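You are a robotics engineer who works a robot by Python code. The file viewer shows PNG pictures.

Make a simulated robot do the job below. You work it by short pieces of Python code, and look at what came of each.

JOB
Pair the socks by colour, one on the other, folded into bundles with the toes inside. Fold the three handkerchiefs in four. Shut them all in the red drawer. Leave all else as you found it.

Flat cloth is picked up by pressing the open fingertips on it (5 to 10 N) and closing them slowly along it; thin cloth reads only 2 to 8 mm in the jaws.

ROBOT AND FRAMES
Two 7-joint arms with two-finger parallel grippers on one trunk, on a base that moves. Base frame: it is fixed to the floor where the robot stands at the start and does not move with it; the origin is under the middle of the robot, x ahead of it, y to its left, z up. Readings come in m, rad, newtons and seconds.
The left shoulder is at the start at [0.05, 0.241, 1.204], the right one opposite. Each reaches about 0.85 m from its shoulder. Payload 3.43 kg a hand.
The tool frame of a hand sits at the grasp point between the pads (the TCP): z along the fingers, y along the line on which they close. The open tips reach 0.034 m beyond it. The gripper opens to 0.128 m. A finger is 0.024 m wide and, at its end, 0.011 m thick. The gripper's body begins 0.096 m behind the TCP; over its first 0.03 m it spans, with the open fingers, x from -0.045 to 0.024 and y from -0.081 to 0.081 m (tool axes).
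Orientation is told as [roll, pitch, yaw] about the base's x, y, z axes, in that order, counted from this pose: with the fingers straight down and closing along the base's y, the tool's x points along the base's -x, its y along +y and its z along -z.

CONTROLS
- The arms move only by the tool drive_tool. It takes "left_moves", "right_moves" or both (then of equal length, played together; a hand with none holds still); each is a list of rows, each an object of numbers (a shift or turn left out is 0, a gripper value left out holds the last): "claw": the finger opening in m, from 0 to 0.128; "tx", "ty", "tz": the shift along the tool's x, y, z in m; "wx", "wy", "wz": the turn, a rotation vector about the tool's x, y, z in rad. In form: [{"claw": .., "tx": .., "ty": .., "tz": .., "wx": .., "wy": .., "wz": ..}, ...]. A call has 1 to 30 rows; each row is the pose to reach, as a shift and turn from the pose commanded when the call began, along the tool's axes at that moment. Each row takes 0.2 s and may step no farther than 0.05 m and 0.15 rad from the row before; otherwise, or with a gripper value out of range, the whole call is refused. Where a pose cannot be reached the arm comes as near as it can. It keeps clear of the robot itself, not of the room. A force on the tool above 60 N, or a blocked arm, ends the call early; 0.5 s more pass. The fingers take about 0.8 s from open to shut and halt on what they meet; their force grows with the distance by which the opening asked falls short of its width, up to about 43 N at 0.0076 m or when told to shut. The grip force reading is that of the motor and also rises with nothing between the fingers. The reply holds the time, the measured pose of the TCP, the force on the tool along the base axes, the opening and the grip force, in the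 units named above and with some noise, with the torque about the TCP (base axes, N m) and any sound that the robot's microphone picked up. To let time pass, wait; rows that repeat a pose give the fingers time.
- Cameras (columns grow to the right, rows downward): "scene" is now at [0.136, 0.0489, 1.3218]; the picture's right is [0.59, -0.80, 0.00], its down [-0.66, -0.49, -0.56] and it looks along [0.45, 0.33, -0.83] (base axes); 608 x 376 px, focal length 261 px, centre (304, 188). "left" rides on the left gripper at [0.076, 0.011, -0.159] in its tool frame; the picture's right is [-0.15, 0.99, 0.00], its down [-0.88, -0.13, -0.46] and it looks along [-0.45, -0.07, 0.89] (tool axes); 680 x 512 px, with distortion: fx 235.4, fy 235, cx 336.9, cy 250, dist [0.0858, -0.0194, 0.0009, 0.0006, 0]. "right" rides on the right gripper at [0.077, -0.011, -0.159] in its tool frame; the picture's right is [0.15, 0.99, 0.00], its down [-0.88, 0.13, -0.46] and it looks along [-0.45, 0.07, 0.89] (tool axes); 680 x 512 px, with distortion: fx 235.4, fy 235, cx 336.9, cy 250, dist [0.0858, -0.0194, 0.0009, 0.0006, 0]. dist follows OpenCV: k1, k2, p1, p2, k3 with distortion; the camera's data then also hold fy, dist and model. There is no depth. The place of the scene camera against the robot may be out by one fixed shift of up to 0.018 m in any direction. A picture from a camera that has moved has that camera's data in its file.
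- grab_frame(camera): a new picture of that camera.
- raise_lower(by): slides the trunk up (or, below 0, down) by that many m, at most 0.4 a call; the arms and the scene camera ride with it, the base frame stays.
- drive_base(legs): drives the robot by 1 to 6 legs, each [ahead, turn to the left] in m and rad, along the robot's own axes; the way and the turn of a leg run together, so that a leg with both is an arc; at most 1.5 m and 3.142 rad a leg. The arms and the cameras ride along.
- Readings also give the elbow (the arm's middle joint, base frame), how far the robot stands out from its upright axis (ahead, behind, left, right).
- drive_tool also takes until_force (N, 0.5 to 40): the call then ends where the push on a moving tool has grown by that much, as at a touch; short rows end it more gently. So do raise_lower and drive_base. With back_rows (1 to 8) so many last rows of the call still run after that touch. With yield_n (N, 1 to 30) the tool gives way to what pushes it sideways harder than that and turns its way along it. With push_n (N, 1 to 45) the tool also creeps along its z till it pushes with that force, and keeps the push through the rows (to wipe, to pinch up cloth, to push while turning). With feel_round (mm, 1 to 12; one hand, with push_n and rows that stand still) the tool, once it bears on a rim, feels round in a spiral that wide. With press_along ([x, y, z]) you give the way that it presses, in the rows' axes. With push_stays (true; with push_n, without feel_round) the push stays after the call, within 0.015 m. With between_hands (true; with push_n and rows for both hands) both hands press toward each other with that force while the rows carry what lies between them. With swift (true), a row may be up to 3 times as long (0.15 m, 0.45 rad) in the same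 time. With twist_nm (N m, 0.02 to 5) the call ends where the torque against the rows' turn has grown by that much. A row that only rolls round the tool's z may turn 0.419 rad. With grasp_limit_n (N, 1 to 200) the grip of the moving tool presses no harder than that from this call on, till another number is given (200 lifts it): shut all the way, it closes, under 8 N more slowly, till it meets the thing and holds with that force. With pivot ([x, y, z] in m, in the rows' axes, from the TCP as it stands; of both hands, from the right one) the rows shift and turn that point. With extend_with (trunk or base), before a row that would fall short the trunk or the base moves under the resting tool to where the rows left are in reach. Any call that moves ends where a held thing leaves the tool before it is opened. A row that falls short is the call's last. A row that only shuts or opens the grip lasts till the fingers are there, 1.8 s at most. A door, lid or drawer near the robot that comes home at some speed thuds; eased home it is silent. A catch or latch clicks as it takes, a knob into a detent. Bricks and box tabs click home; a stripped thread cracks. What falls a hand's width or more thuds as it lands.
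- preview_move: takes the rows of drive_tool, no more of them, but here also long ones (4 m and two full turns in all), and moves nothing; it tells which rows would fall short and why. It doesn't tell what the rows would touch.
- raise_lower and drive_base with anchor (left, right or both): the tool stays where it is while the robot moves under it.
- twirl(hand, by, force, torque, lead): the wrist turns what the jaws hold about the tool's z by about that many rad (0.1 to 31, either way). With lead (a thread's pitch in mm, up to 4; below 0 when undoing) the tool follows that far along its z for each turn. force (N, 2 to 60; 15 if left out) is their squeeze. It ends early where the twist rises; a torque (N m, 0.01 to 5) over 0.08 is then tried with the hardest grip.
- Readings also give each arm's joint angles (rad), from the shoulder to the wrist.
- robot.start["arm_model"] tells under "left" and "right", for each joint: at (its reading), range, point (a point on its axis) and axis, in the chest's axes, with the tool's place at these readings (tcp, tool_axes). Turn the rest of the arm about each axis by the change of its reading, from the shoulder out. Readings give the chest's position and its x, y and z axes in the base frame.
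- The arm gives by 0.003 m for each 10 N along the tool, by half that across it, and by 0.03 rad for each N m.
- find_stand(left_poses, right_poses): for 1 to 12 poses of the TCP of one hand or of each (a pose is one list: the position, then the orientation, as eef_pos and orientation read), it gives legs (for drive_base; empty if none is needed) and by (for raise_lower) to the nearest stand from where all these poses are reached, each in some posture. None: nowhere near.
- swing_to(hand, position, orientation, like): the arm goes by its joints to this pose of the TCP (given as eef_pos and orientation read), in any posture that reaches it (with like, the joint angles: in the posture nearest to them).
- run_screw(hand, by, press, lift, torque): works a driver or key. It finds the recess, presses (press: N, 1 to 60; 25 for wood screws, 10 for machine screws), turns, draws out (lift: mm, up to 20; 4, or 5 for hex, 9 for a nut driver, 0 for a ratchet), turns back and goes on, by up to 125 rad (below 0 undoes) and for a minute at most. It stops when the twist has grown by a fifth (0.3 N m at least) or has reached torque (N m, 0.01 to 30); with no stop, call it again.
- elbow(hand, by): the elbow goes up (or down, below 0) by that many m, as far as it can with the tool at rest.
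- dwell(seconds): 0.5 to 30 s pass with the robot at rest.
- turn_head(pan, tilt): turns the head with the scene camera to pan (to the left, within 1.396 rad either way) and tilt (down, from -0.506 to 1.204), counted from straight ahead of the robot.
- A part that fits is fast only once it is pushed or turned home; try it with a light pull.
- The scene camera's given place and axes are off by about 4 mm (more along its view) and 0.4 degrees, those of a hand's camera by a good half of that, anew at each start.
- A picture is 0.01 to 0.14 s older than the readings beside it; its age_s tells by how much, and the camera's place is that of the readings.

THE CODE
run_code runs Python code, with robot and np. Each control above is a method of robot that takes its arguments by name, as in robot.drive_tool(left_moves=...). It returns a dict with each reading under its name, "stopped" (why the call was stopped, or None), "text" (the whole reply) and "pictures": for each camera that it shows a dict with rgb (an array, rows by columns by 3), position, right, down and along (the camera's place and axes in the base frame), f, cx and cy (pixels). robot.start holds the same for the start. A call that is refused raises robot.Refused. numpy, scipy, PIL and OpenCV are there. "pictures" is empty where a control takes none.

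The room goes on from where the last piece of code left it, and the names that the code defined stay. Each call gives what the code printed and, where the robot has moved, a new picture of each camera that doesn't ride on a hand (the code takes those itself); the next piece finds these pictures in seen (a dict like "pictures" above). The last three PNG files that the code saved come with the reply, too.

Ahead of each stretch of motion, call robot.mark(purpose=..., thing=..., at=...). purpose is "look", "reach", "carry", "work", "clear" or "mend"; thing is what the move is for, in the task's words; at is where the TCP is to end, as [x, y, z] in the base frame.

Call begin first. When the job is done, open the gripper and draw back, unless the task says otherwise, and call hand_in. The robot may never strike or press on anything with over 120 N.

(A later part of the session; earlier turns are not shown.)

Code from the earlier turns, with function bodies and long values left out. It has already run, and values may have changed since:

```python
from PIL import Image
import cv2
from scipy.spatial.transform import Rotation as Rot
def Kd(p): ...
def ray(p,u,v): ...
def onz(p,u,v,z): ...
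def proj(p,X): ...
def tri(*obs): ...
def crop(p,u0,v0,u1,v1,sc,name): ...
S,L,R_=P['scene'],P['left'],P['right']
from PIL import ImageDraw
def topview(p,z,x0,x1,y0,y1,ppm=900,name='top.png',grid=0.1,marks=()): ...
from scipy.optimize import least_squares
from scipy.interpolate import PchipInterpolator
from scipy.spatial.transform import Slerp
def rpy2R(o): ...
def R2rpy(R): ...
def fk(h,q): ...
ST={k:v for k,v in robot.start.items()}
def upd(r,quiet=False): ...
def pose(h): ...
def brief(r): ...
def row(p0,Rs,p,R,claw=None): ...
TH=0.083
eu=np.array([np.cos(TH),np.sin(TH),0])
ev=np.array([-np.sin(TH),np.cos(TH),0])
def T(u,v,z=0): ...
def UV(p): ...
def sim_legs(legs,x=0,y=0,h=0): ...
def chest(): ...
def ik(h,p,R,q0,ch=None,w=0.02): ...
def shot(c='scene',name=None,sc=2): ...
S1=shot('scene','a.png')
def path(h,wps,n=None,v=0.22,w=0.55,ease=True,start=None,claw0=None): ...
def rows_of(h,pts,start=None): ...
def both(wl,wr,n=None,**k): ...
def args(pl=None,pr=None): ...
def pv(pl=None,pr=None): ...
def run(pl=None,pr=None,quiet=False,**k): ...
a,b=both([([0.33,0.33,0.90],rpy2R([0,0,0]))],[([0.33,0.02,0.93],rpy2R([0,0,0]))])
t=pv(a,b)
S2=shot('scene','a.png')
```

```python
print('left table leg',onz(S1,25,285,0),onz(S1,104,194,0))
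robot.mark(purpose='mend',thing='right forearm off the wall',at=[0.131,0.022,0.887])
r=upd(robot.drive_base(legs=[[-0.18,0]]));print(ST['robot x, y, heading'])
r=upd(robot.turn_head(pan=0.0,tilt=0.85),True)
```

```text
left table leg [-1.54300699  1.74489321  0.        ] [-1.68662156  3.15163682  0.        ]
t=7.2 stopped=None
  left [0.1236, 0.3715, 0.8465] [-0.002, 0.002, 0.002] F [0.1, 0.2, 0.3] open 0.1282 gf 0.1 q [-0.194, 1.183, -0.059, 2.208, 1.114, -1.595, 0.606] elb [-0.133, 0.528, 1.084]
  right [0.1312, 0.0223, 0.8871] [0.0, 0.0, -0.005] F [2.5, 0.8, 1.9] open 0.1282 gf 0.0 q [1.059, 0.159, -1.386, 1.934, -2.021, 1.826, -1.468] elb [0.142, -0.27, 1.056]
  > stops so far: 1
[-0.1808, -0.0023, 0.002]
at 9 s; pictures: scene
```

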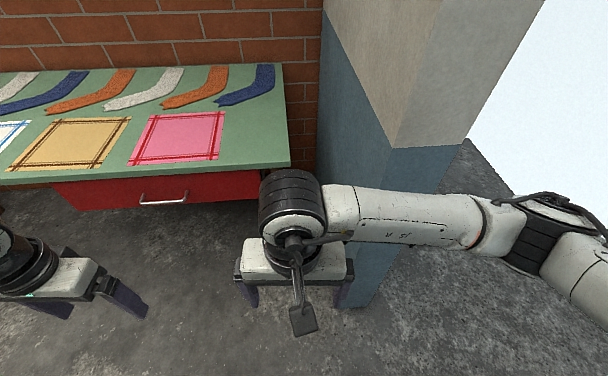

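```python
S3=shot('scene');R3=shot('right');L3=shot('left');print({k:v for k,v in S3.items() if k!='rgb'})
x0,y0,h0=ST['robot x, y, heading']
tg=T(-0.37,0.83)
def f(z):
    x,y,h=sim_legs([[0.1*z[0],z[0]],[z[1],0],[0.15*(z[0]+h0-TH),TH-z[0]-h0]],x0,y0,h0);return [x-tg[0],y-tg[1]]
z=least_squares(f,[1.4,0.6]).x
legs=[[0.1*z[0],z[0]],[z[1],0],[0.15*(z[0]+h0-TH),TH-z[0]-h0]];legs=np.round(legs,3).tolist();print(legs)
robot.mark(purpose='reach',thing='the middle of the table with the socks',at=list(T(-0.06,0.85,0.117)))
r=upd(robot.drive_base(legs=legs));print(ST['robot x, y, heading'],UV(ST['robot x, y, heading']))
S4=shot('scene','a.png');L4=shot('left','b.png',1.5);R4=shot('right','c.png',1.5)
```

```text
{'position': array([-1.9200e-02, -2.0000e-04,  1.3322e+00]), 'right': array([-0.0017, -1.    ,  0.    ]), 'down': array([-0.751 ,  0.0013, -0.6603]), 'along': array([ 0.6603, -0.0011, -0.751 ]), 'f': 261.4, 'cx': 304.0, 'cy': 188.0, 'age_s': 0.107}
[[0.142, 1.424], [0.629, 0.0], [0.201, -1.339]]
t=19.3 stopped=None
  left [0.4131, 1.2473, 0.8467] [-0.002, 0.003, 0.089] F [0.7, -0.1, -0.2] open 0.1282 gf 0.0 q [-0.19, 1.185, -0.061, 2.208, 1.115, -1.597, 0.607] elb [0.144, 1.381, 1.085]
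  right [0.4515, 0.8999, 0.8869] [0.0, 0.0, 0.084] F [2.9, -0.8, 1.6] open 0.1282 gf 0.0 q [1.061, 0.159, -1.386, 1.934, -2.019, 1.824, -1.468] elb [0.488, 0.609, 1.056]
  > stops so far: 1
[0.1417, 0.8501, 0.087] [-0.3746128   0.84406288]
at 19 s; pictures: scene, a.png, b.png, c.png
```

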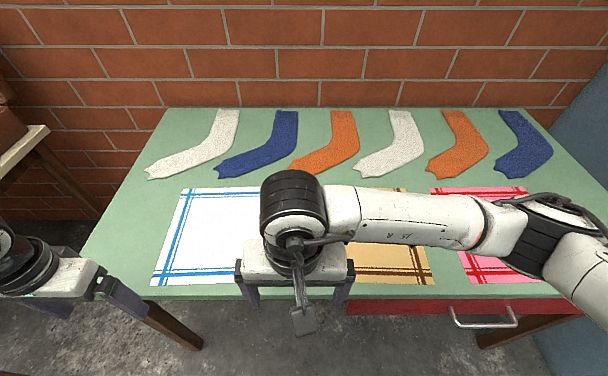

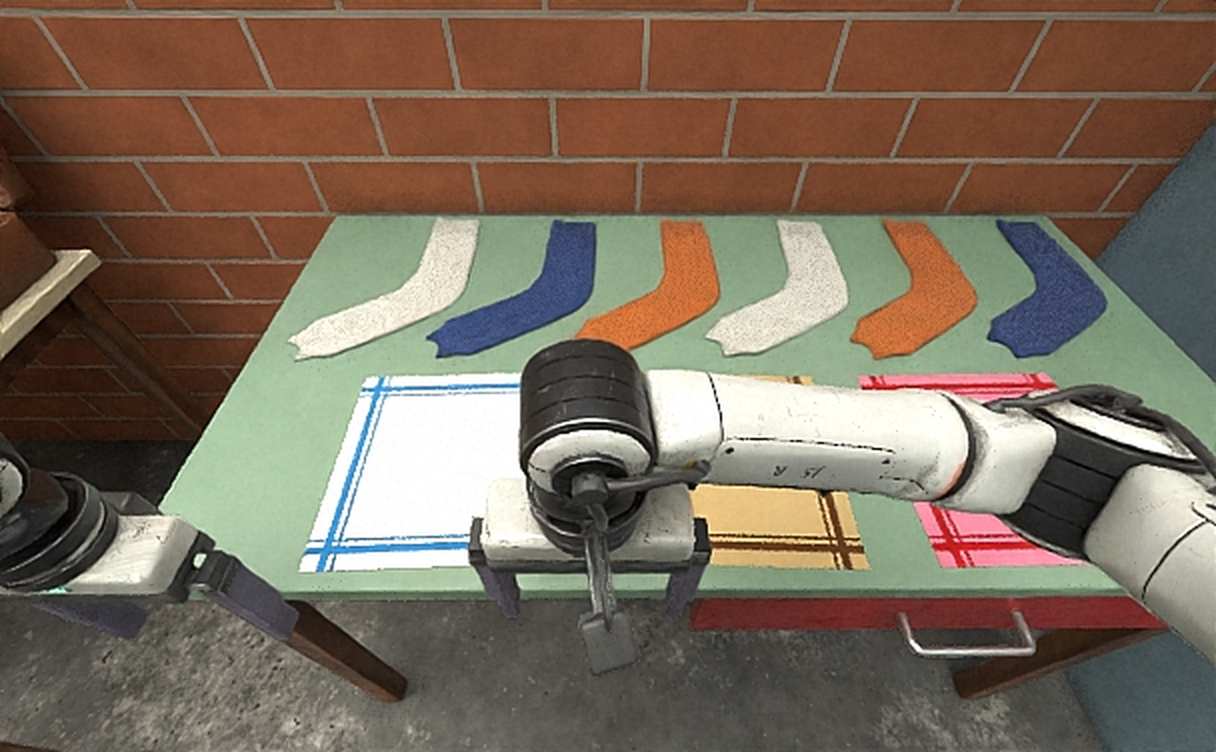

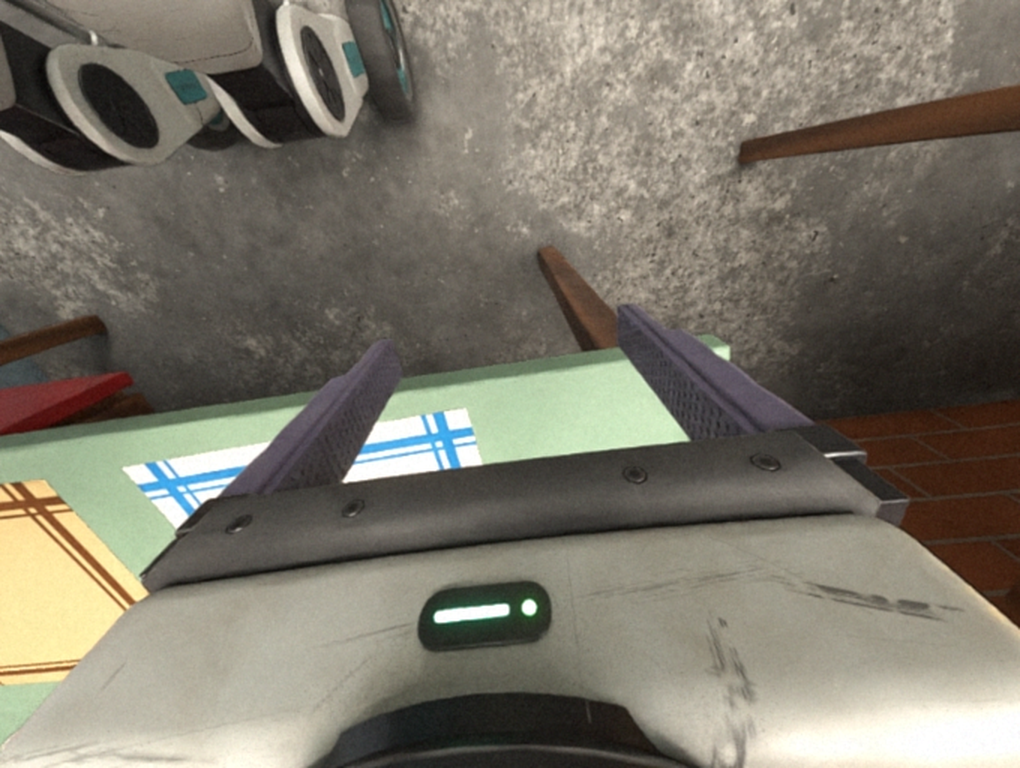

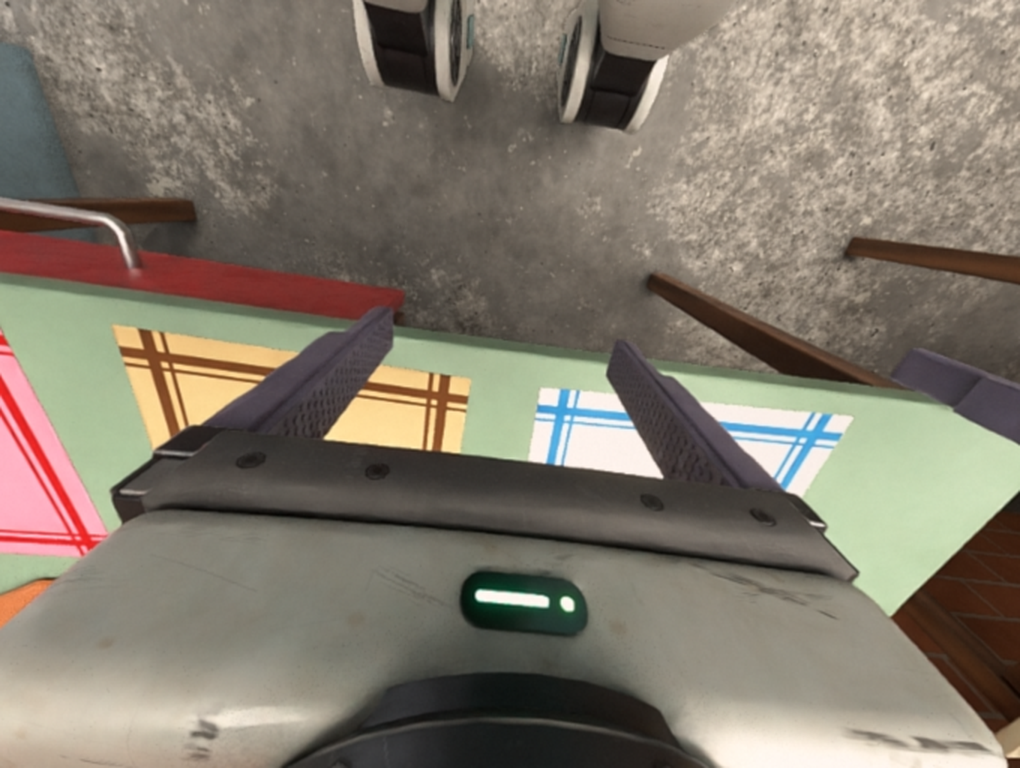

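```python
k=1.5
def px(u,v,k): return (u+.5)/k-.5,(v+.5)/k-.5
for n,a,b in(('wFL',(467,409),(853,416)),('wFR',(123,467),(540,388)),('yFL',(46,480),(470,379)),('wFLcross',(442,433),(824,436)),('wFRcross',(164,482),(562,410)),('drawer corner',(131,381),(403,300))):
    print(n,tri((L4,*px(*a,k)),(R4,*px(*b,k))))
for z in(0.76,0.77,0.78):
    print(z,'wFL',onz(S4,*px(299,571,2),z).round(4),'yFR',onz(S4,*px(870,569,2),z).round(4),onz(R4,*px(113,325,k),z).round(4),onz(S3,101,167,z).round(3))
```

```text
wFL (array([0.4816, 1.2135, 0.7738]), [0.0004, 0.0004])
wFR (array([0.5146, 0.9447, 0.7783]), [0.0002, 0.0002])
yFL (array([0.5209, 0.8844, 0.7788]), [0.0014, 0.0014])
wFLcross (array([0.5001, 1.1932, 0.7815]), [0.0017, 0.0017])
wFRcross (array([0.5306, 0.9691, 0.7802]), [0.0001, 0.0001])
drawer corner (array([0.5229, 0.7831, 0.6016]), [0.0003, 0.0003])
0.76 wFL [0.4925 1.222  0.76  ] yFR [0.5488 0.5969 0.76  ] [0.5456 0.6011 0.76  ] [0.573 0.635 0.76 ]
0.77 wFL [0.4892 1.2158 0.77  ] yFR [0.5446 0.6016 0.77  ] [0.5397 0.6109 0.77  ] [0.562 0.624 0.77 ]
0.78 wFL [0.4859 1.2095 0.78  ] yFR [0.5403 0.6063 0.78  ] [0.5338 0.6207 0.78  ] [0.552 0.613 0.78 ]
at 19 s; pictures: none, as the robot has not moved
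```

```python
ZT=0.775
def tv(p,z=0.0,u0=-0.1,u1=0.78,v0=-0.05,v1=1.48,ppm=900,name='top.png',grid=0.1,marks=(),off=None):
    W=int((v1-v0)*ppm);H=int((u1-u0)*ppm)
    vv=v1-(np.arange(W)+.5)/ppm; uu=u1-(np.arange(H)+.5)/ppm
    U,V=np.meshgrid(uu,vv,indexing='ij')
    X=T(0,0,z)+U.reshape(-1,1)*eu+V.reshape(-1,1)*ev
    uv=proj(p,X).astype(np.float32)
    img=cv2.remap(p['rgb'],uv[:,0].reshape(H,W),uv[:,1].reshape(H,W),cv2.INTER_CUBIC)
    if name:
        im=Image.fromarray(img);d=ImageDraw.Draw(im,'RGBA')
        if grid:
            for x in np.arange(np.ceil(u0/grid)*grid,u1,grid):
                y=(u1-x)*ppm;d.line([0,y,W,y],fill=(0,0,0,70));d.rectangle([0,y,28,y+11],fill=(0,0,0,160));d.text((2,y),'%.2f'%x,fill=(255,255,0))
            for y in np.arange(np.ceil(v0/grid)*grid,v1,grid):
                x=(v1-y)*ppm;d.line([x,0,x,H],fill=(0,0,0,70));d.rectangle([x,0,x+28,12],fill=(0,0,0,160));d.text((x+2,1),'%.2f'%y,fill=(255,255,0))
        for m in marks:
            x=(v1-m[1])*ppm;y=(u1-m[0])*ppm;d.ellipse([x-3,y-3,x+3,y+3],fill=(255,0,255))
        im.save(name)
    return img
robot.mark(purpose='reach',thing='the socks at the back of the table',at=list(T(0.06,0.866,0.112)))
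r=upd(robot.drive_base(legs=[[0.12,0]]));print(ST['robot x, y, heading'],UV(ST['robot x, y, heading']))
r=upd(robot.turn_head(pan=0.0,tilt=0.95),True)
S5=shot('scene');L5=shot('left');R5=shot('right')
tv(S4,name='a.png');tv(S5,name='b.png');tv(S,name='c.png');
```

```text
t=20.8 stopped=None
  left [0.5301, 1.2584, 0.8466] [-0.002, 0.002, 0.091] F [2.1, -0.3, 0.9] open 0.1282 gf 0.1 q [-0.192, 1.185, -0.059, 2.21, 1.115, -1.595, 0.607] elb [0.261, 1.391, 1.084]
  right [0.5692, 0.9113, 0.8869] [0.0, 0.0, 0.086] F [2.1, -0.6, 2.0] open 0.1282 gf 0.0 q [1.061, 0.159, -1.386, 1.934, -2.021, 1.824, -1.468] elb [0.606, 0.621, 1.056]
  > stops so far: 1
[0.2624, 0.861, 0.094] [-0.25342465  0.84491876]
at 22 s; pictures: scene, a.png, b.png, c.png
```

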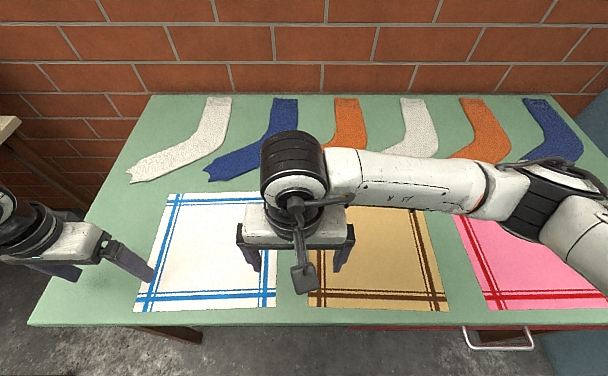

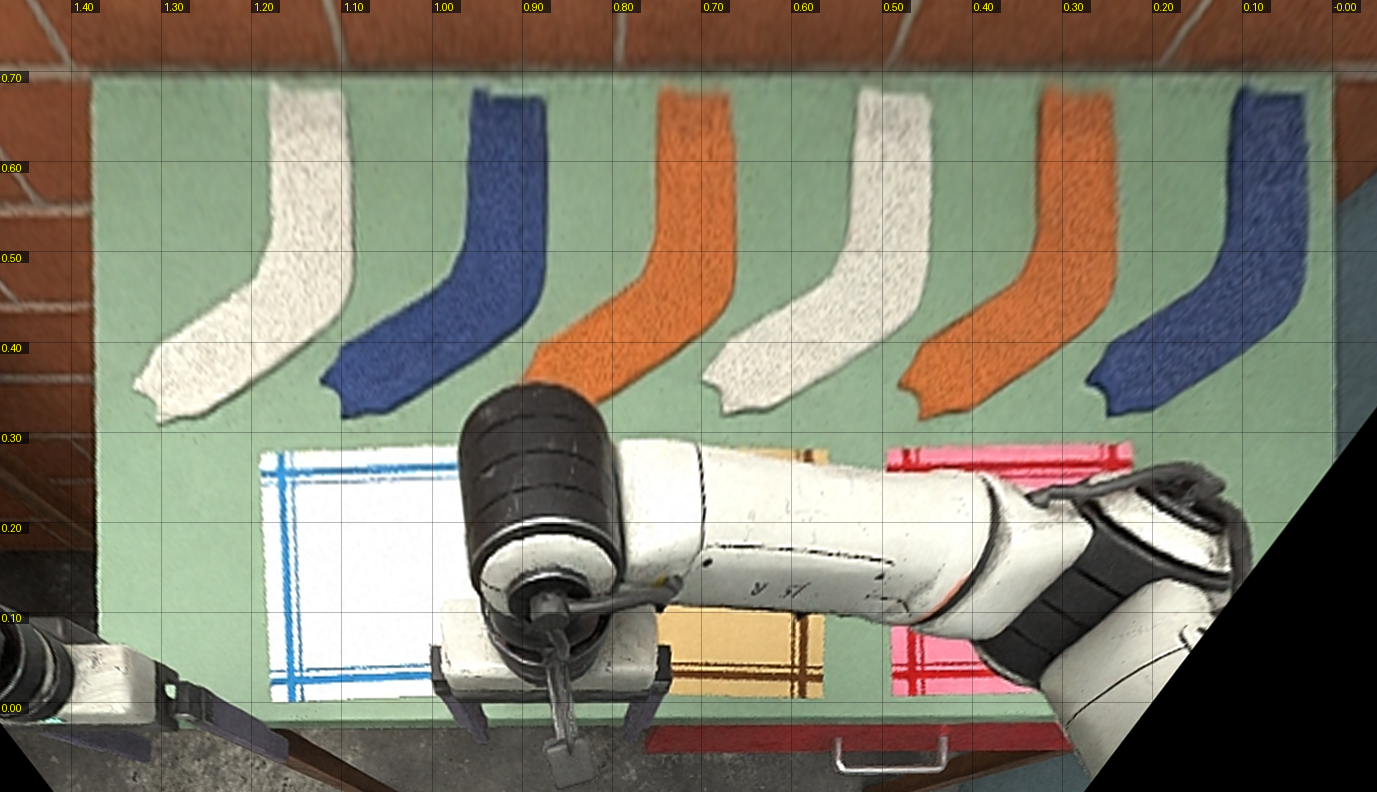

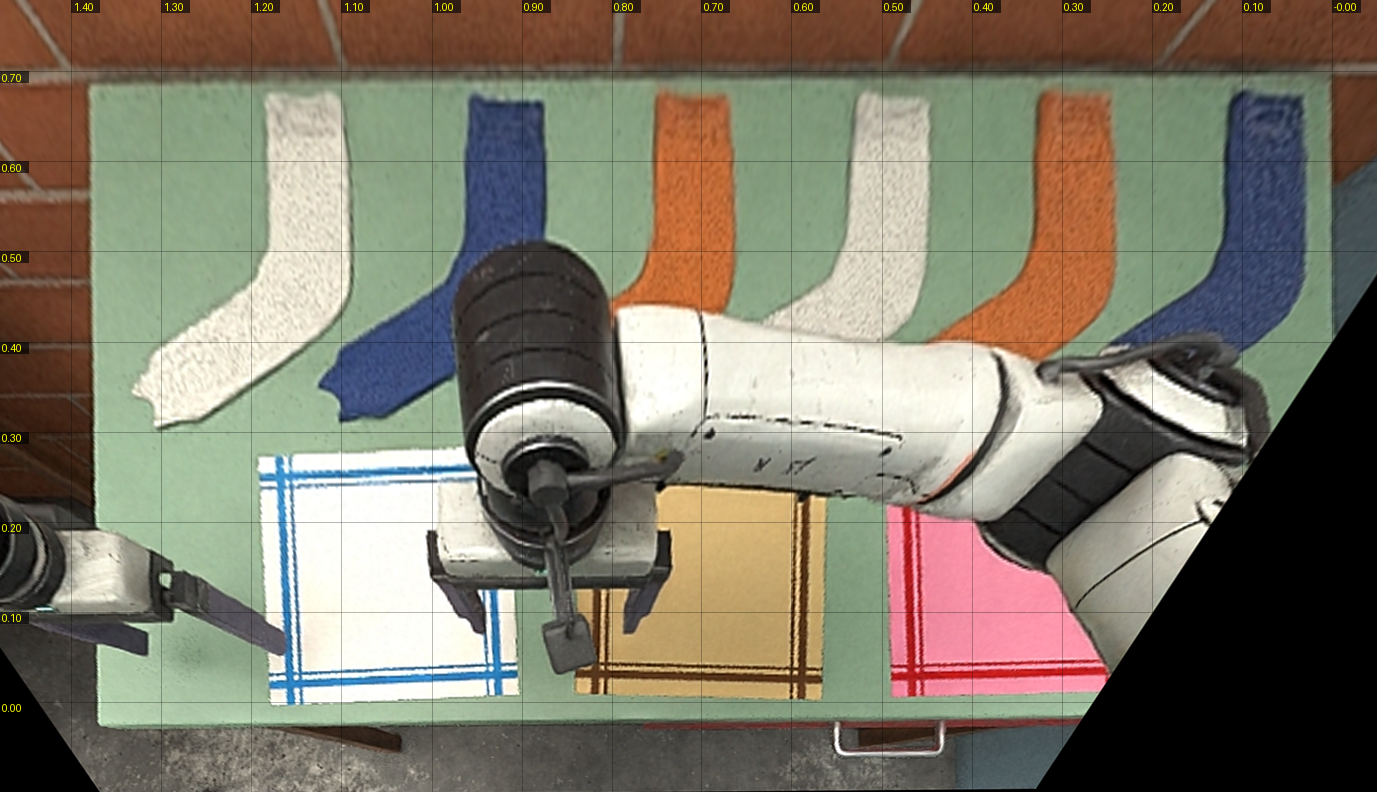

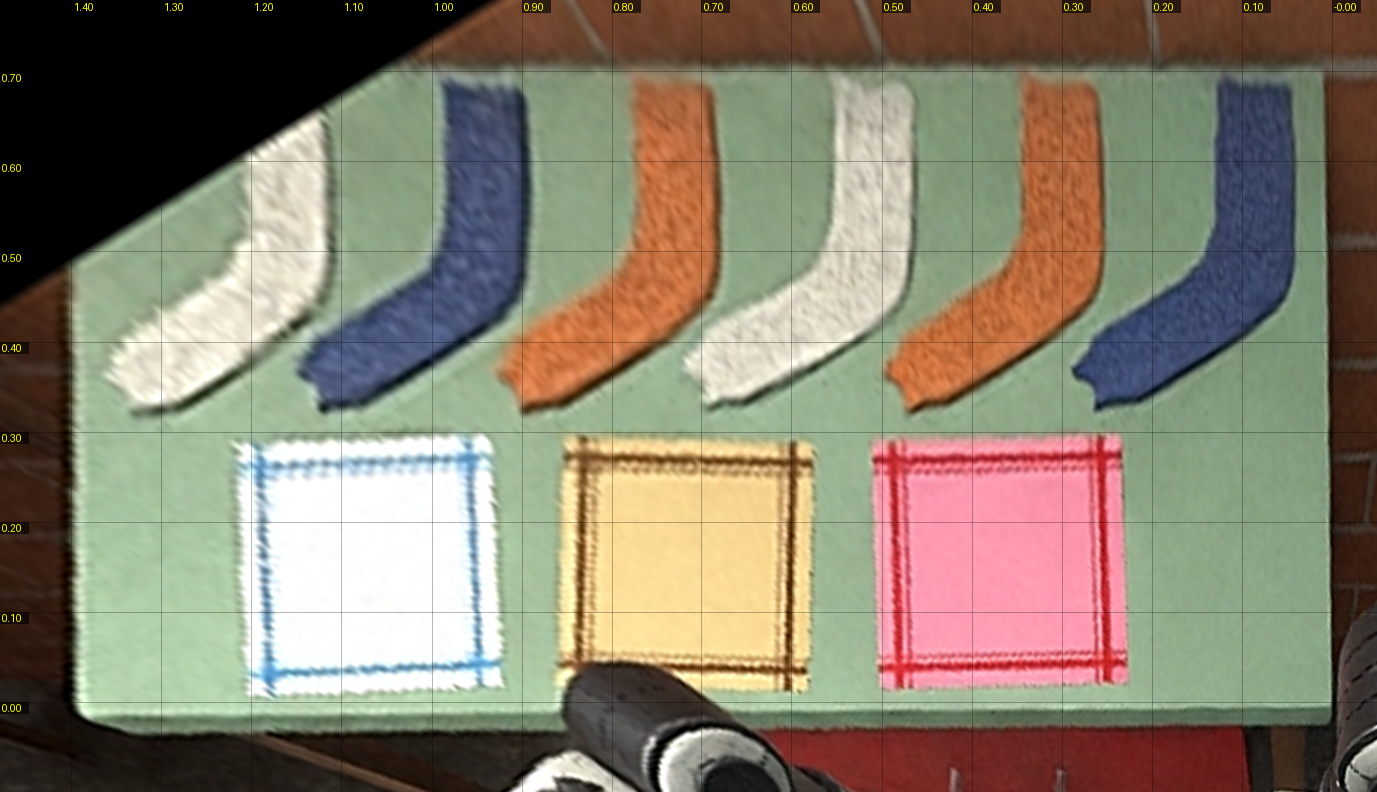

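```python
def Rt(az,tilt=0): return rpy2R([0,-np.radians(tilt),TH+np.radians(az)])
def tip2tcp(u,v,h,az,tilt):
    """TCP pose for the lowest fingertip edge to be h above the table at (u,v)"""
    a=np.radians(tilt);R=Rt(az,tilt);d=np.cos(np.radians(az))*eu+np.sin(np.radians(az))*ev
    s=np.clip(tilt/6,-1,1)
    off=0.034*np.sin(a)-0.010*np.cos(a)*s
    return T(u,v,h+0.034*np.cos(a)+0.010*abs(np.sin(a)))-d*off,R
def W(u,v,h,az,tilt=0,claw=None): return (*tip2tcp(u,v,h,az,tilt),claw)
def where(h):
    p,R=pose(h);a=np.arcsin(np.clip(abs(R[2,0]),0,1));tip=p+R[:,2]*0.034-R[:,0]*0.010*np.clip(R[2,0]/0.1,-1,1)
    return np.r_[UV(tip),tip[2]-ZT].round(4)
def simq(h,pts):
    q=np.array(ST[h+'_joint angles'])
    for i,x in enumerate(pts):
        q,e1,e2,el=ik(h,x[0],x[1],q)
        if i%4==0 or i==len(pts)-1: print(h,i,q.round(2),round(e1,4),round(e2,3),'elbow uvz',UV(el).round(2),el[2].round(2))
wl=[W(0.14,1.16,0.028,90,0,0.128)]
wr=[W(0.13,0.55,0.08,-50,15),W(0.148,0.252,0.028,-90,28,0.128)]
a,b=both(wl,wr);t=pv(a,b);simq('right',b)
b2=b[::3]+[W(0.148,0.252,0.0,-90,28),W(0.148,0.16,0.0,-90,28),W(0.148,0.06,0.0,-90,28)]
pv(None,b2)
```

```text
preview(18 rows): every row is in reach
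right 0 [ 1.06  0.18 -1.38  1.95 -2.02  1.83 -1.45] 0.0 0.0 elbow uvz [0.07 0.57] 1.06
right 4 [ 1.03  0.58 -1.3   2.17 -2.08  1.85 -1.28] 0.0 0.0 elbow uvz [0.03 0.45] 1.07
right 8 [ 0.97  1.   -1.2   2.23 -2.13  1.73 -1.21] 0.0 0.0 elbow uvz [-0.05  0.35] 1.11
right 12 [ 0.9   1.29 -1.18  2.06 -2.18  1.59 -1.18] 0.0 0.0 elbow uvz [-0.11  0.31] 1.15
right 16 [ 0.84  1.34 -1.2   1.65 -2.23  1.42 -1.16] 0.0 0.0 elbow uvz [-0.13  0.31] 1.15
right 17 [ 0.84  1.34 -1.2   1.62 -2.23  1.4  -1.16] 0.0 0.0 elbow uvz [-0.13  0.31] 1.15
preview(9 rows): every row is in reach
at 22 s; pictures: scene
```

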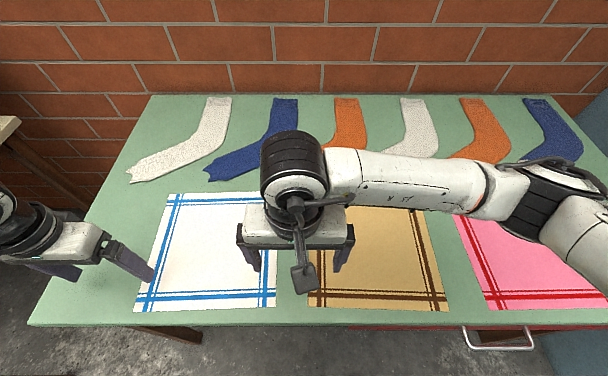

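```python
robot.mark(purpose='reach',thing='pink and white handkerchiefs, to make room for the socks',at=list(wr[-1][0]))
run(a,b)
S6=shot('scene');L6=shot('left','b.png',1.5);R6=shot('right','c.png',1.5)
print(where('left'),where('right'))
```

```text
t=25.9 stopped=None
  left [0.6282, 1.2071, 0.8369] [-0.004, -0.004, 1.655] F [0.0, -1.0, 0.7] open 0.1282 gf 0.1 q [0.393, 0.86, -0.499, 1.95, 0.953, -1.796, 2.187] elb [0.365, 1.342, 1.017]
  right [0.7112, 0.31, 0.8379] [0.0, -0.49, -1.487] F [2.6, 0.1, 1.4] open 0.1282 gf 0.0 q [0.995, 1.346, -1.391, 1.618, -2.199, 1.374, -1.136] elb [0.436, 0.336, 1.159]
  > left joints allow a turn about the tool's z of: [5.236, -1.047]
  > right joints allow a turn about the tool's z of: [4.189, -1.92]
  > stops so far: 1
[0.1399 1.1592 0.0279] [0.1482 0.2514 0.0282]
at 26 s; pictures: scene, b.png, c.png
```

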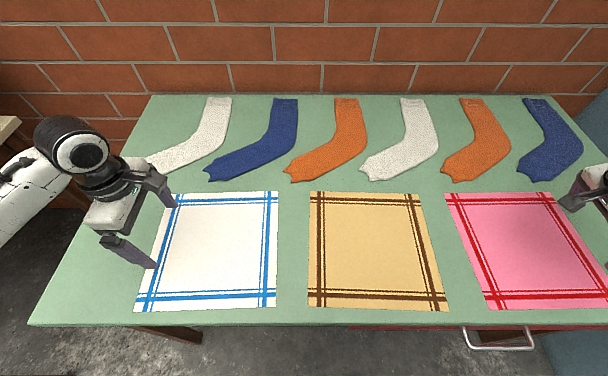

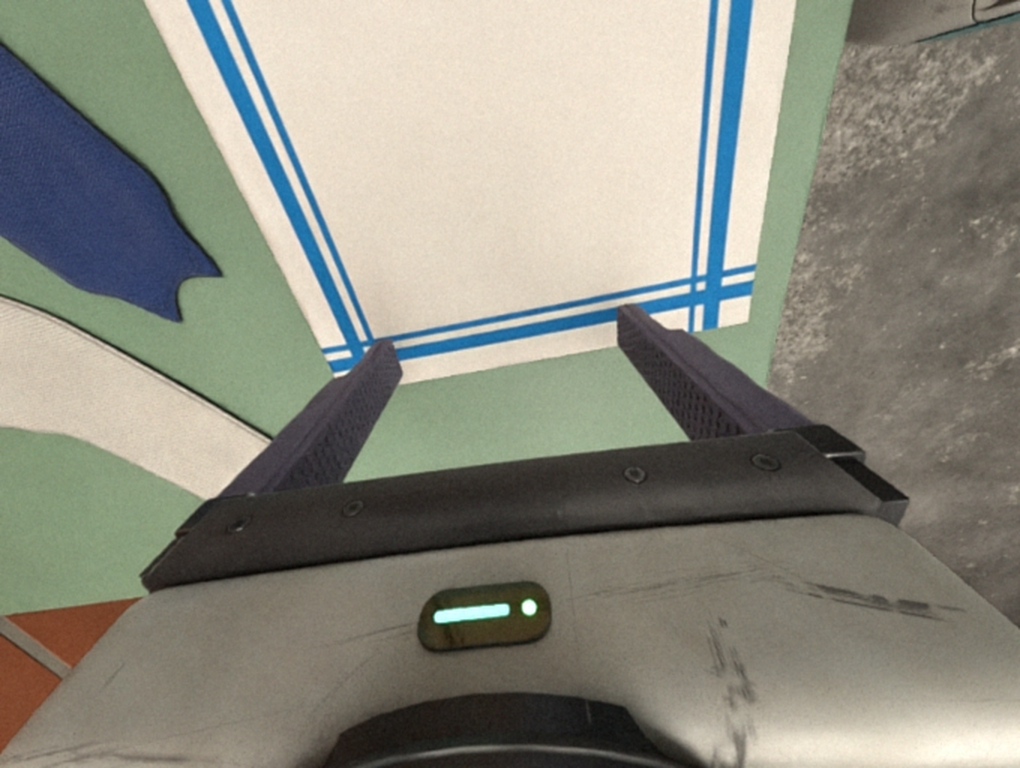

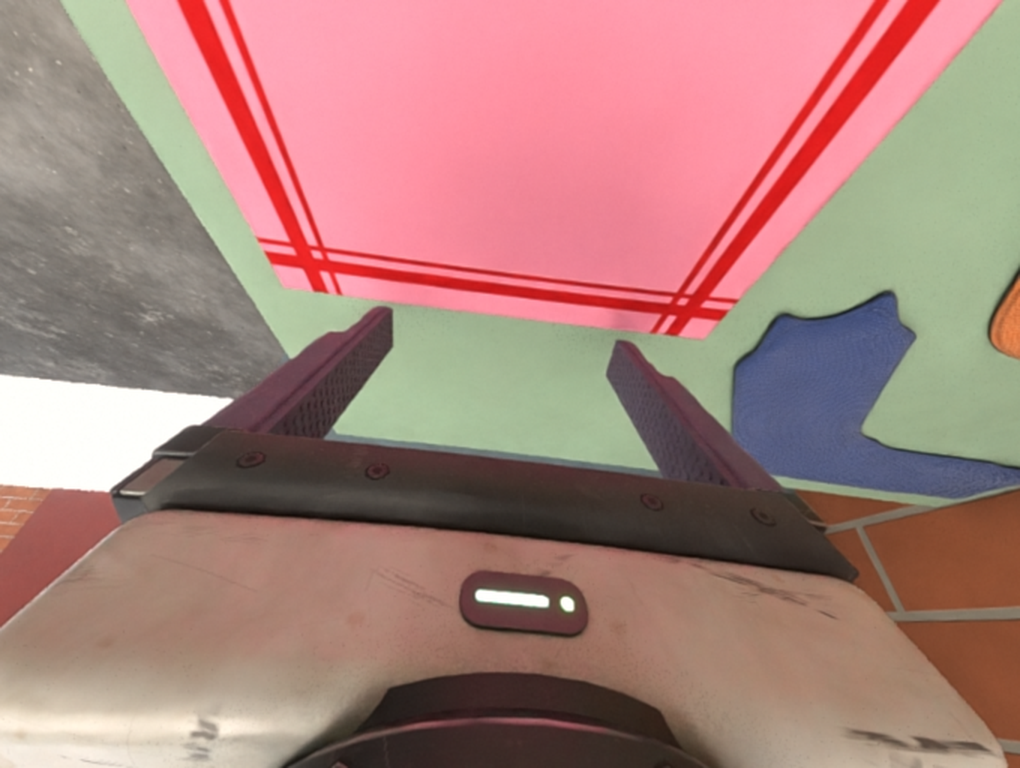

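```python
def down(h,dz,n=None,step=0.005):
    p,R=pose(h);n=n or int(np.ceil(abs(dz)/step));return [(p+np.array([0,0,-dz*(i+1)/n]),R,None) for i in range(n)]
run(down('left',0.035),down('right',0.035),until_force=6)
print(where('left'),where('right'))
```

```text
t=27.8 stopped=stopped in row 7 (right hand): the force on the tool changed by as much as was asked; the commanded pose now lies on the row's line, as far along as the tool got
  left [0.6281, 1.2074, 0.8151] [-0.002, -0.004, 1.653] F [1.1, -0.5, -0.3] open 0.1282 gf 0.0 q [0.363, 0.848, -0.517, 1.913, 0.918, -1.744, 2.166] elb [0.361, 1.339, 1.011]
  right [0.7106, 0.3105, 0.8159] [0.002, -0.492, -1.487] F [2.0, -0.6, 3.7] open 0.1282 gf 0.1 q [0.958, 1.316, -1.407, 1.581, -2.22, 1.328, -1.112] elb [0.441, 0.339, 1.151]
  > left joints allow a turn about the tool's z of: [5.236, -1.047]
  > right joints allow a turn about the tool's z of: [4.189, -1.92]
  > stops so far: 1
  > stopped in row 7 (right hand): the force on the tool changed by as much as was asked; the commanded pose now lies on the row's line, as far along as the tool got
[0.1398 1.1595 0.0061] [0.1477 0.2519 0.0062]
at 28 s; pictures: scene
```

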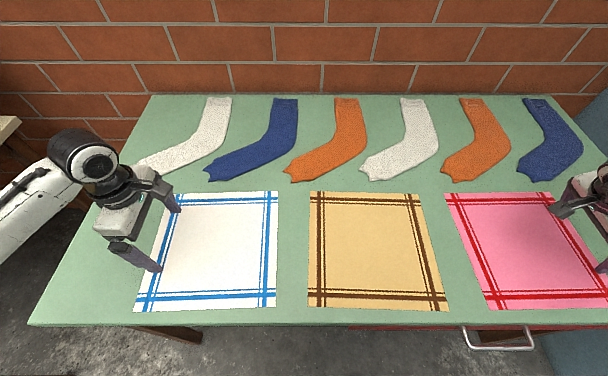

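```python
def shift(h,du,dv,dz=0,n=None,v=0.1,pre=0,claw=None):
    p,R=pose(h);pts=path(h,[(p+du*eu+dv*ev+[0,0,dz],R,claw)],n=n,v=v)
    return [(p,R,None)]*pre+pts
robot.mark(purpose='work',thing='slide pink and white handkerchiefs aside',at=list(pose('right')[0]-0.19*ev))
run(shift('left',0.003,0.06,n=6,pre=3),shift('right',0,-0.06,n=6,pre=3),push_n=6)
print(where('left'),where('right'))
L7=shot('left','b.png',1.2);R7=shot('right','c.png',1.2)
```

```text
t=30.0 stopped=None
  left [0.6253, 1.2664, 0.8147] [0.002, 0.002, 1.655] F [-0.9, -3.0, 4.0] open 0.1282 gf 0.3 q [0.307, 0.956, -0.429, 1.833, 0.997, -1.667, 2.026] elb [0.341, 1.36, 1.033]
  right [0.7144, 0.2539, 0.8229] [0.0, -0.49, -1.487] F [2.5, -0.4, 2.7] open 0.1282 gf 0.0 q [0.958, 1.349, -1.386, 1.436, -2.169, 1.241, -1.276] elb [0.434, 0.335, 1.157]
  > left joints allow a turn about the tool's z of: [5.061, -1.222]
  > right joints allow a turn about the tool's z of: [4.363, -1.745]
  > stops so far: 1
[0.1418 1.219  0.0057] [0.1467 0.1953 0.0132]
at 30 s; pictures: scene, b.png, c.png
```

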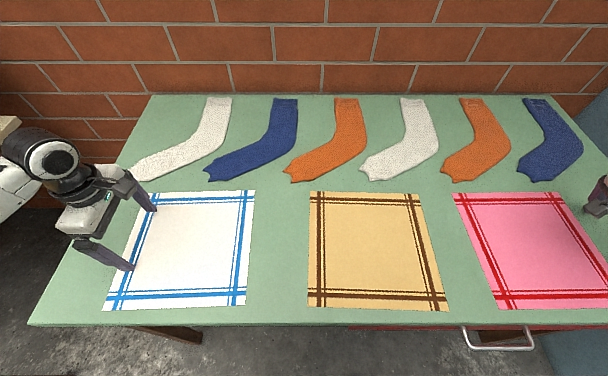

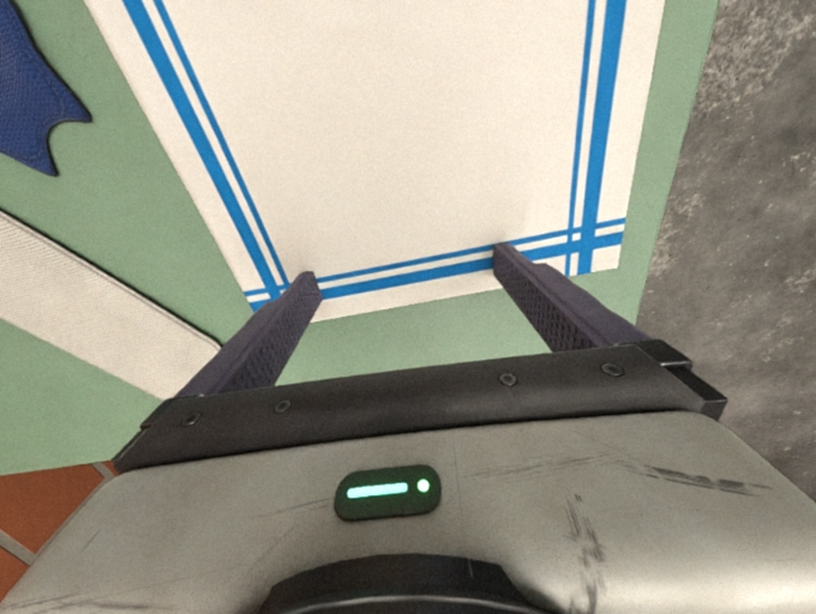

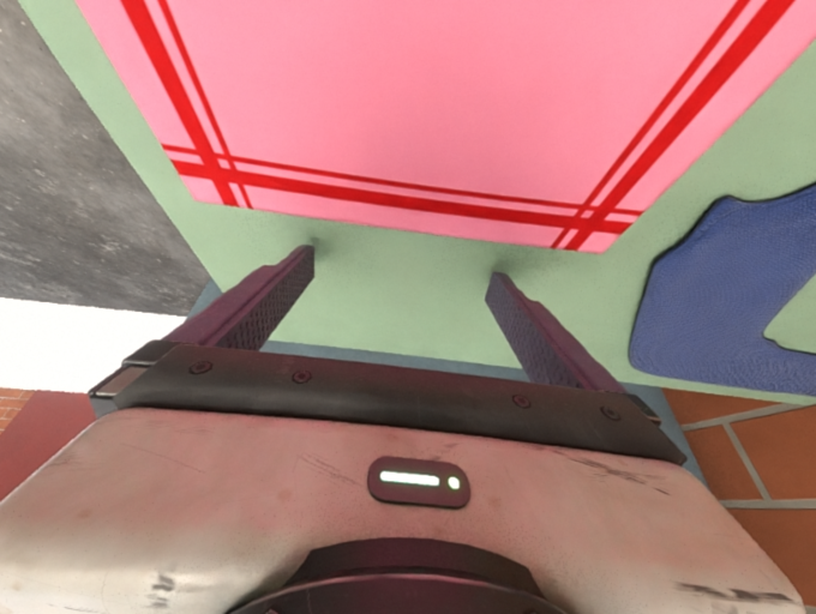

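```python
ZT=0.780
S7=shot('scene')
tv(R7,u0=-0.05,u1=0.45,v0=-0.05,v1=0.55,ppm=1200,name='a.png',grid=0.05,marks=[where('right')[:2]]);tv(S7,name='b.png');
print(where('left'),where('right'))
```

```text
[1.418e-01 1.219e+00 7.000e-04] [0.1467 0.1953 0.0082]
at 30 s; pictures: a.png, b.png
```

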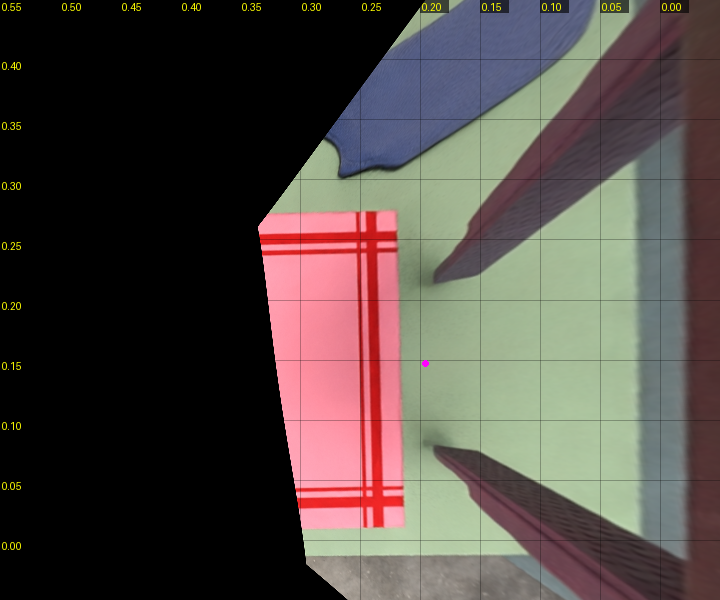

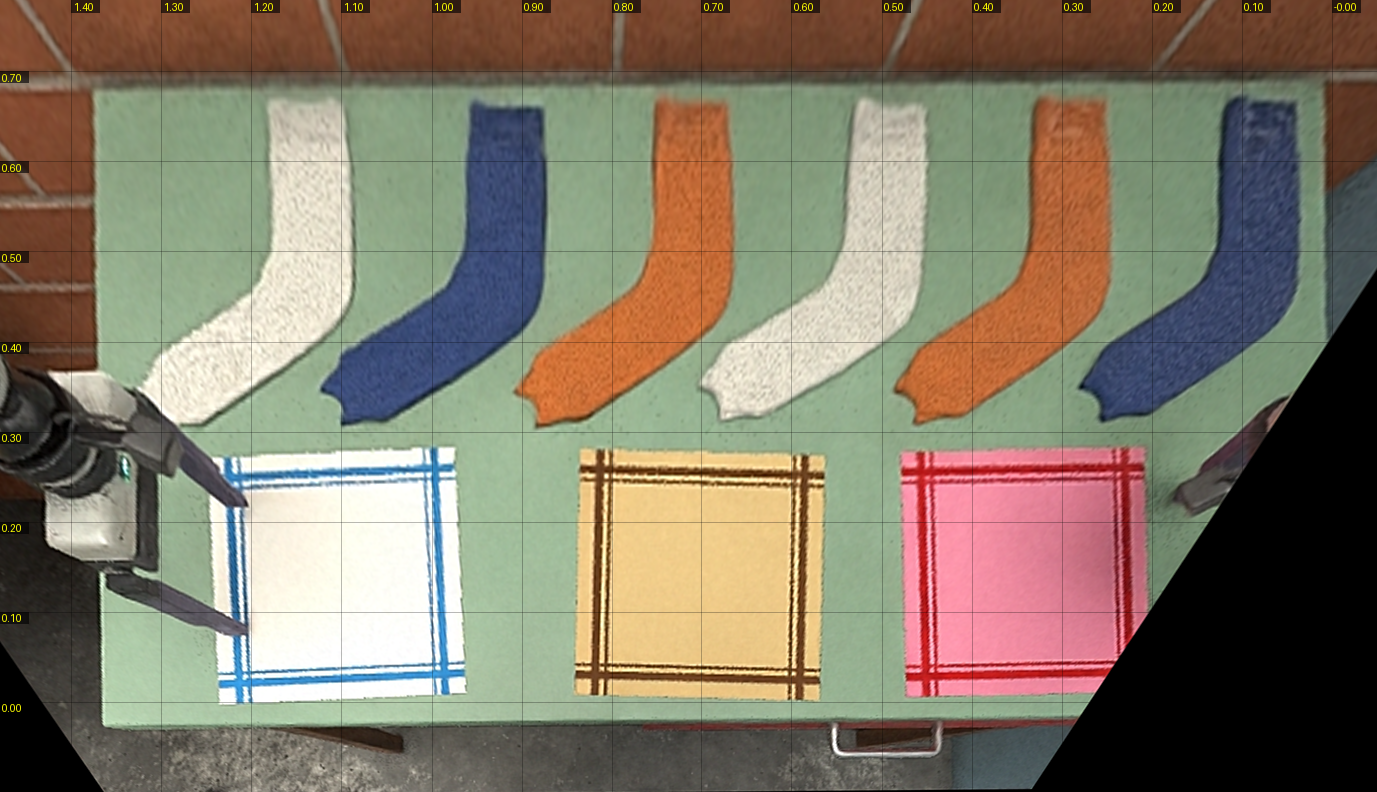

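```python
robot.mark(purpose='mend',thing='pink handkerchief hem',at=list(W(0.143,0.247,0,-90,28)[0]))
run(None,path('right',[W(0.143,0.243,0.010,-90,28),W(0.143,0.247,-0.001,-90,28)],n=7))
print(where('right'))
robot.mark(purpose='work',thing='slide pink and white handkerchiefs aside',at=list(W(0.143,0.07,0,-90,28)[0]))
run(shift('left',0.003,0.108,-0.0005,n=10),shift('right',0.0,-0.178,0,n=10))
print(where('left'),where('right'))
L8=shot('left','b.png',1.2);R8=shot('right','c.png',1.2)
```

```text
t=32.0 stopped=None
  left [0.6252, 1.2668, 0.8147] [0.002, 0.002, 1.655] F [-0.6, -3.0, 4.3] open 0.1282 gf 0.1 q [0.307, 0.956, -0.429, 1.833, 0.997, -1.667, 2.026] elb [0.341, 1.36, 1.033]
  right [0.7068, 0.3049, 0.8158] [0.002, -0.489, -1.489] F [1.9, -1.3, 7.5] open 0.1282 gf 0.0 q [0.935, 1.33, -1.388, 1.581, -2.217, 1.318, -1.124] elb [0.437, 0.338, 1.152]
  > right joints allow a turn about the tool's z of: [4.189, -1.92]
  > stops so far: 1
[0.1434 0.2467 0.0011]
t=34.3 stopped=None
  left [0.6195, 1.3748, 0.8146] [0.002, 0.002, 1.656] F [1.5, -1.2, 4.4] open 0.1282 gf 0.1 q [0.25, 1.093, -0.318, 1.604, 1.11, -1.552, 1.74] elb [0.32, 1.382, 1.065]
  right [0.7213, 0.1286, 0.8159] [0.0, -0.485, -1.489] F [1.6, -0.7, 7.9] open 0.1282 gf 0.0 q [0.937, 1.243, -1.321, 0.859, -2.004, 1.03, -1.749] elb [0.457, 0.349, 1.138]
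  > left joints allow a turn about the tool's z of: [4.712, -1.745]
  > right joints allow a turn about the tool's z of: [4.712, -1.222]
  > stops so far: 1
[1.4500e-01 1.3275e+00 6.0000e-04] [0.1432 0.07   0.0012]
at 34 s; pictures: scene, b.png, c.png
```

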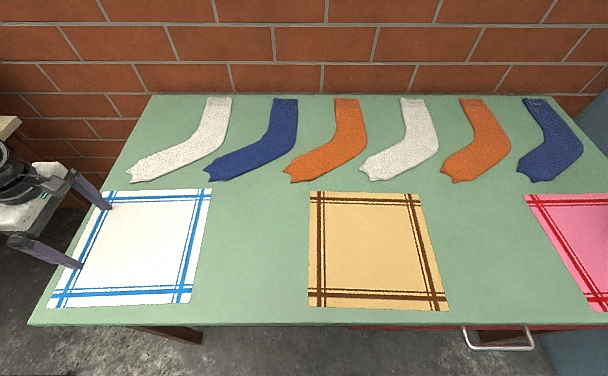

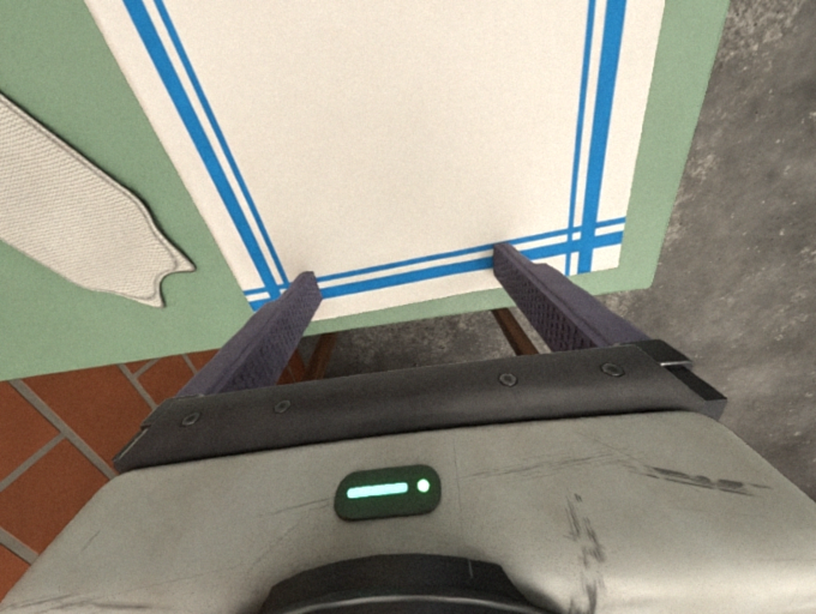

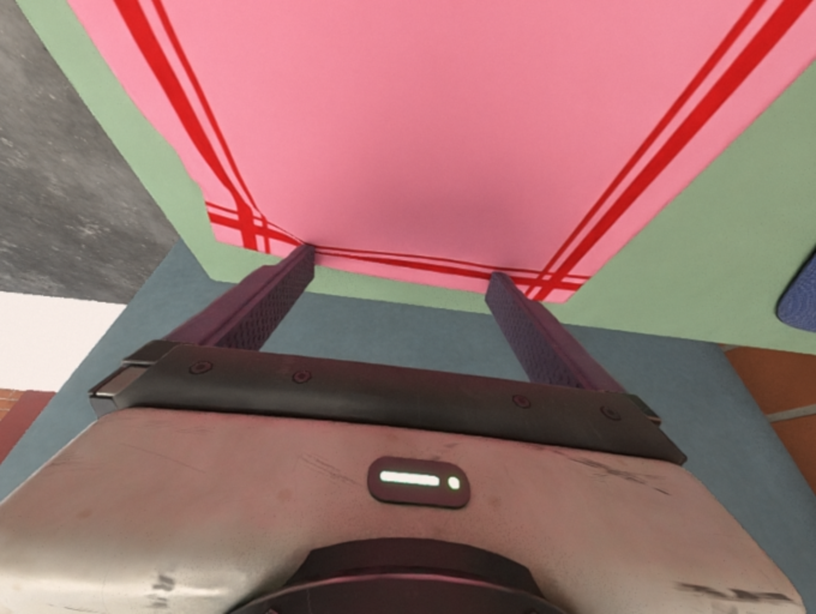

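```python
def patch(p,u,v,r=0.035,ppm=1500,z=0.001):
    return tv(p,z=z,u0=u-r,u1=u+r,v0=v-r,v1=v+r,ppm=ppm,name=None)
def match(ph,ps,u,v,r=0.03):
    ppm=1500
    A=patch(ph,u,v,r).astype(np.float32);B=patch(ps,u,v,r+0.02).astype(np.float32)
    A=cv2.GaussianBlur(A,(0,0),2);B=cv2.GaussianBlur(B,(0,0),1)
    m=cv2.matchTemplate(B,A,cv2.TM_CCOEFF_NORMED);_,mx,_,l=cv2.minMaxLoc(m)
    c=(m.shape[0]-1)/2
    return np.array([u-(l[1]-c)/ppm,v-(l[0]-c)/ppm]),mx
S8=shot('scene')
obs=[]
for ph,ps,u,v in[(L6,S5,0.025,1.165),(L6,S6,0.345,1.10),(L8,S6,0.345,1.31),(L8,S8,0.025,1.335),(R6,S6,0.255,0.245),(R6,S6,0.345,0.27),(R6,S6,0.03,0.29),(R5,S5,0.025,0.82),(R5,S5,0.025,0.925),(R5,S5,0.025,0.595),(R4,S5,0.025,0.595),(R4,S5,0.025,0.82),(L4,S6,0.255,0.82),(R4,S6,0.255,0.47),(L5,S5,0.025,0.925),(L5,S5,0.025,1.165),(L5,S5,0.025,0.82),(R5,S5,0.025,0.47)]:
    q,mx=match(ph,ps,u,v);print(u,v,(q-[u,v]).round(4),round(mx,2))
    if mx>0.85: obs.append((T(u,v,0.001),proj(ps,T(q[0],q[1],0.001))[0],ps))
def corr(p,x):
    B=np.array([p['right'],p['down'],p['along']]).T;B2=B@Rot.from_rotvec(x[3:]).as_matrix()
    q=dict(p);q['position']=p['position']+x[:3];q['right'],q['down'],q['along']=B2.T;return q
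def f(x): return np.r_[np.concatenate([proj(corr(ps,x),X)[0]-uv for X,uv,ps in obs]),x[:3]/0.012,x[3:]/0.007]
s=least_squares(f,np.zeros(6),loss='soft_l1');XS=s.x;print(XS.round(4),s.fun.round(1))
```

```text
0.025 1.165 [ 0.004  -0.0027] 0.79
0.345 1.1 [ 0.0103 -0.005 ] 0.97
0.345 1.31 [-0.0157  0.0177] 0.39
0.025 1.335 [0.004 0.   ] 0.61
0.255 0.245 [ 0.007  -0.0097] 0.86
0.345 0.27 [ 0.011  -0.0103] 0.98
0.03 0.29 [0.    0.014] 0.9
0.025 0.82 [ 0.0033 -0.008 ] 0.82
0.025 0.925 [ 0.004 -0.004] 0.95
0.025 0.595 [ 0.0033 -0.0127] 0.94
0.025 0.595 [ 0.006  -0.0113] 0.92
0.025 0.82 [ 0.006  -0.0067] 0.74
0.255 0.82 [-0.0137 -0.0203] 0.16
0.255 0.47 [ 0.0103 -0.013 ] 0.82
0.025 0.925 [ 0.004 -0.006] 0.74
0.025 1.165 [ 0.0053 -0.004 ] 0.79
0.025 0.82 [0.02 0.02] 1.0
0.025 0.47 [0.02 0.02] 1.0
[-0.0015  0.0026  0.0022 -0.0108 -0.0028 -0.0026] [-0.5  0.  -1.   0.2 -0.2  1.   7.2 -2.6 -0.  -1.7 -5.2 -1.5 -4.1 -0.1
 11.9  6.9 14.6  7.6 -0.1  0.2  0.2 -1.5 -0.4 -0.4]
at 34 s; pictures: none, as the robot has not moved
```

```python
obs=[]
for ph,ps,u,v in[(L6,S5,0.025,1.165),(L6,S6,0.345,1.10),(L8,S8,0.025,1.335),(R6,S6,0.255,0.245),(R6,S6,0.345,0.27),(R5,S5,0.025,0.82),(R5,S5,0.025,0.925),(R5,S5,0.025,0.595),(R4,S5,0.025,0.595),(R4,S5,0.025,0.82),(R4,S6,0.255,0.47),(L5,S5,0.025,0.925),(L5,S5,0.025,1.165)]:
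    q,mx=match(ph,ps,u,v);obs.append((T(u,v,0.001),proj(ps,T(q[0],q[1],0.001))[0],ps))
s=least_squares(f,np.zeros(6),loss='soft_l1');XS=s.x;print(XS.round(4),s.fun.round(1))
def scene(name=None,sc=2): return corr(shot('scene',name,sc),XS)
S8c=corr(S8,XS);tv(S8c,name='a.png')
tv(L8,u0=0.25,u1=0.5,v0=1.1,v1=1.4,ppm=3000,name='b.png',grid=0.05);
```

```text
[-0.0041  0.0086 -0.0068  0.0002  0.0035  0.0006] [ 0.2 -0.1 -0.8  0.5  0.1  0.   0.9 -0.4  1.   0.6 -0.2 -0.8  1.2 -0.4
 -1.5 -1.1 -0.5  0.4  0.5  0.6 -0.6  0.8  0.2 -0.4 -0.7  0.6 -0.3  0.7
 -0.6  0.   0.5  0.1]
at 34 s; pictures: a.png, b.png
```

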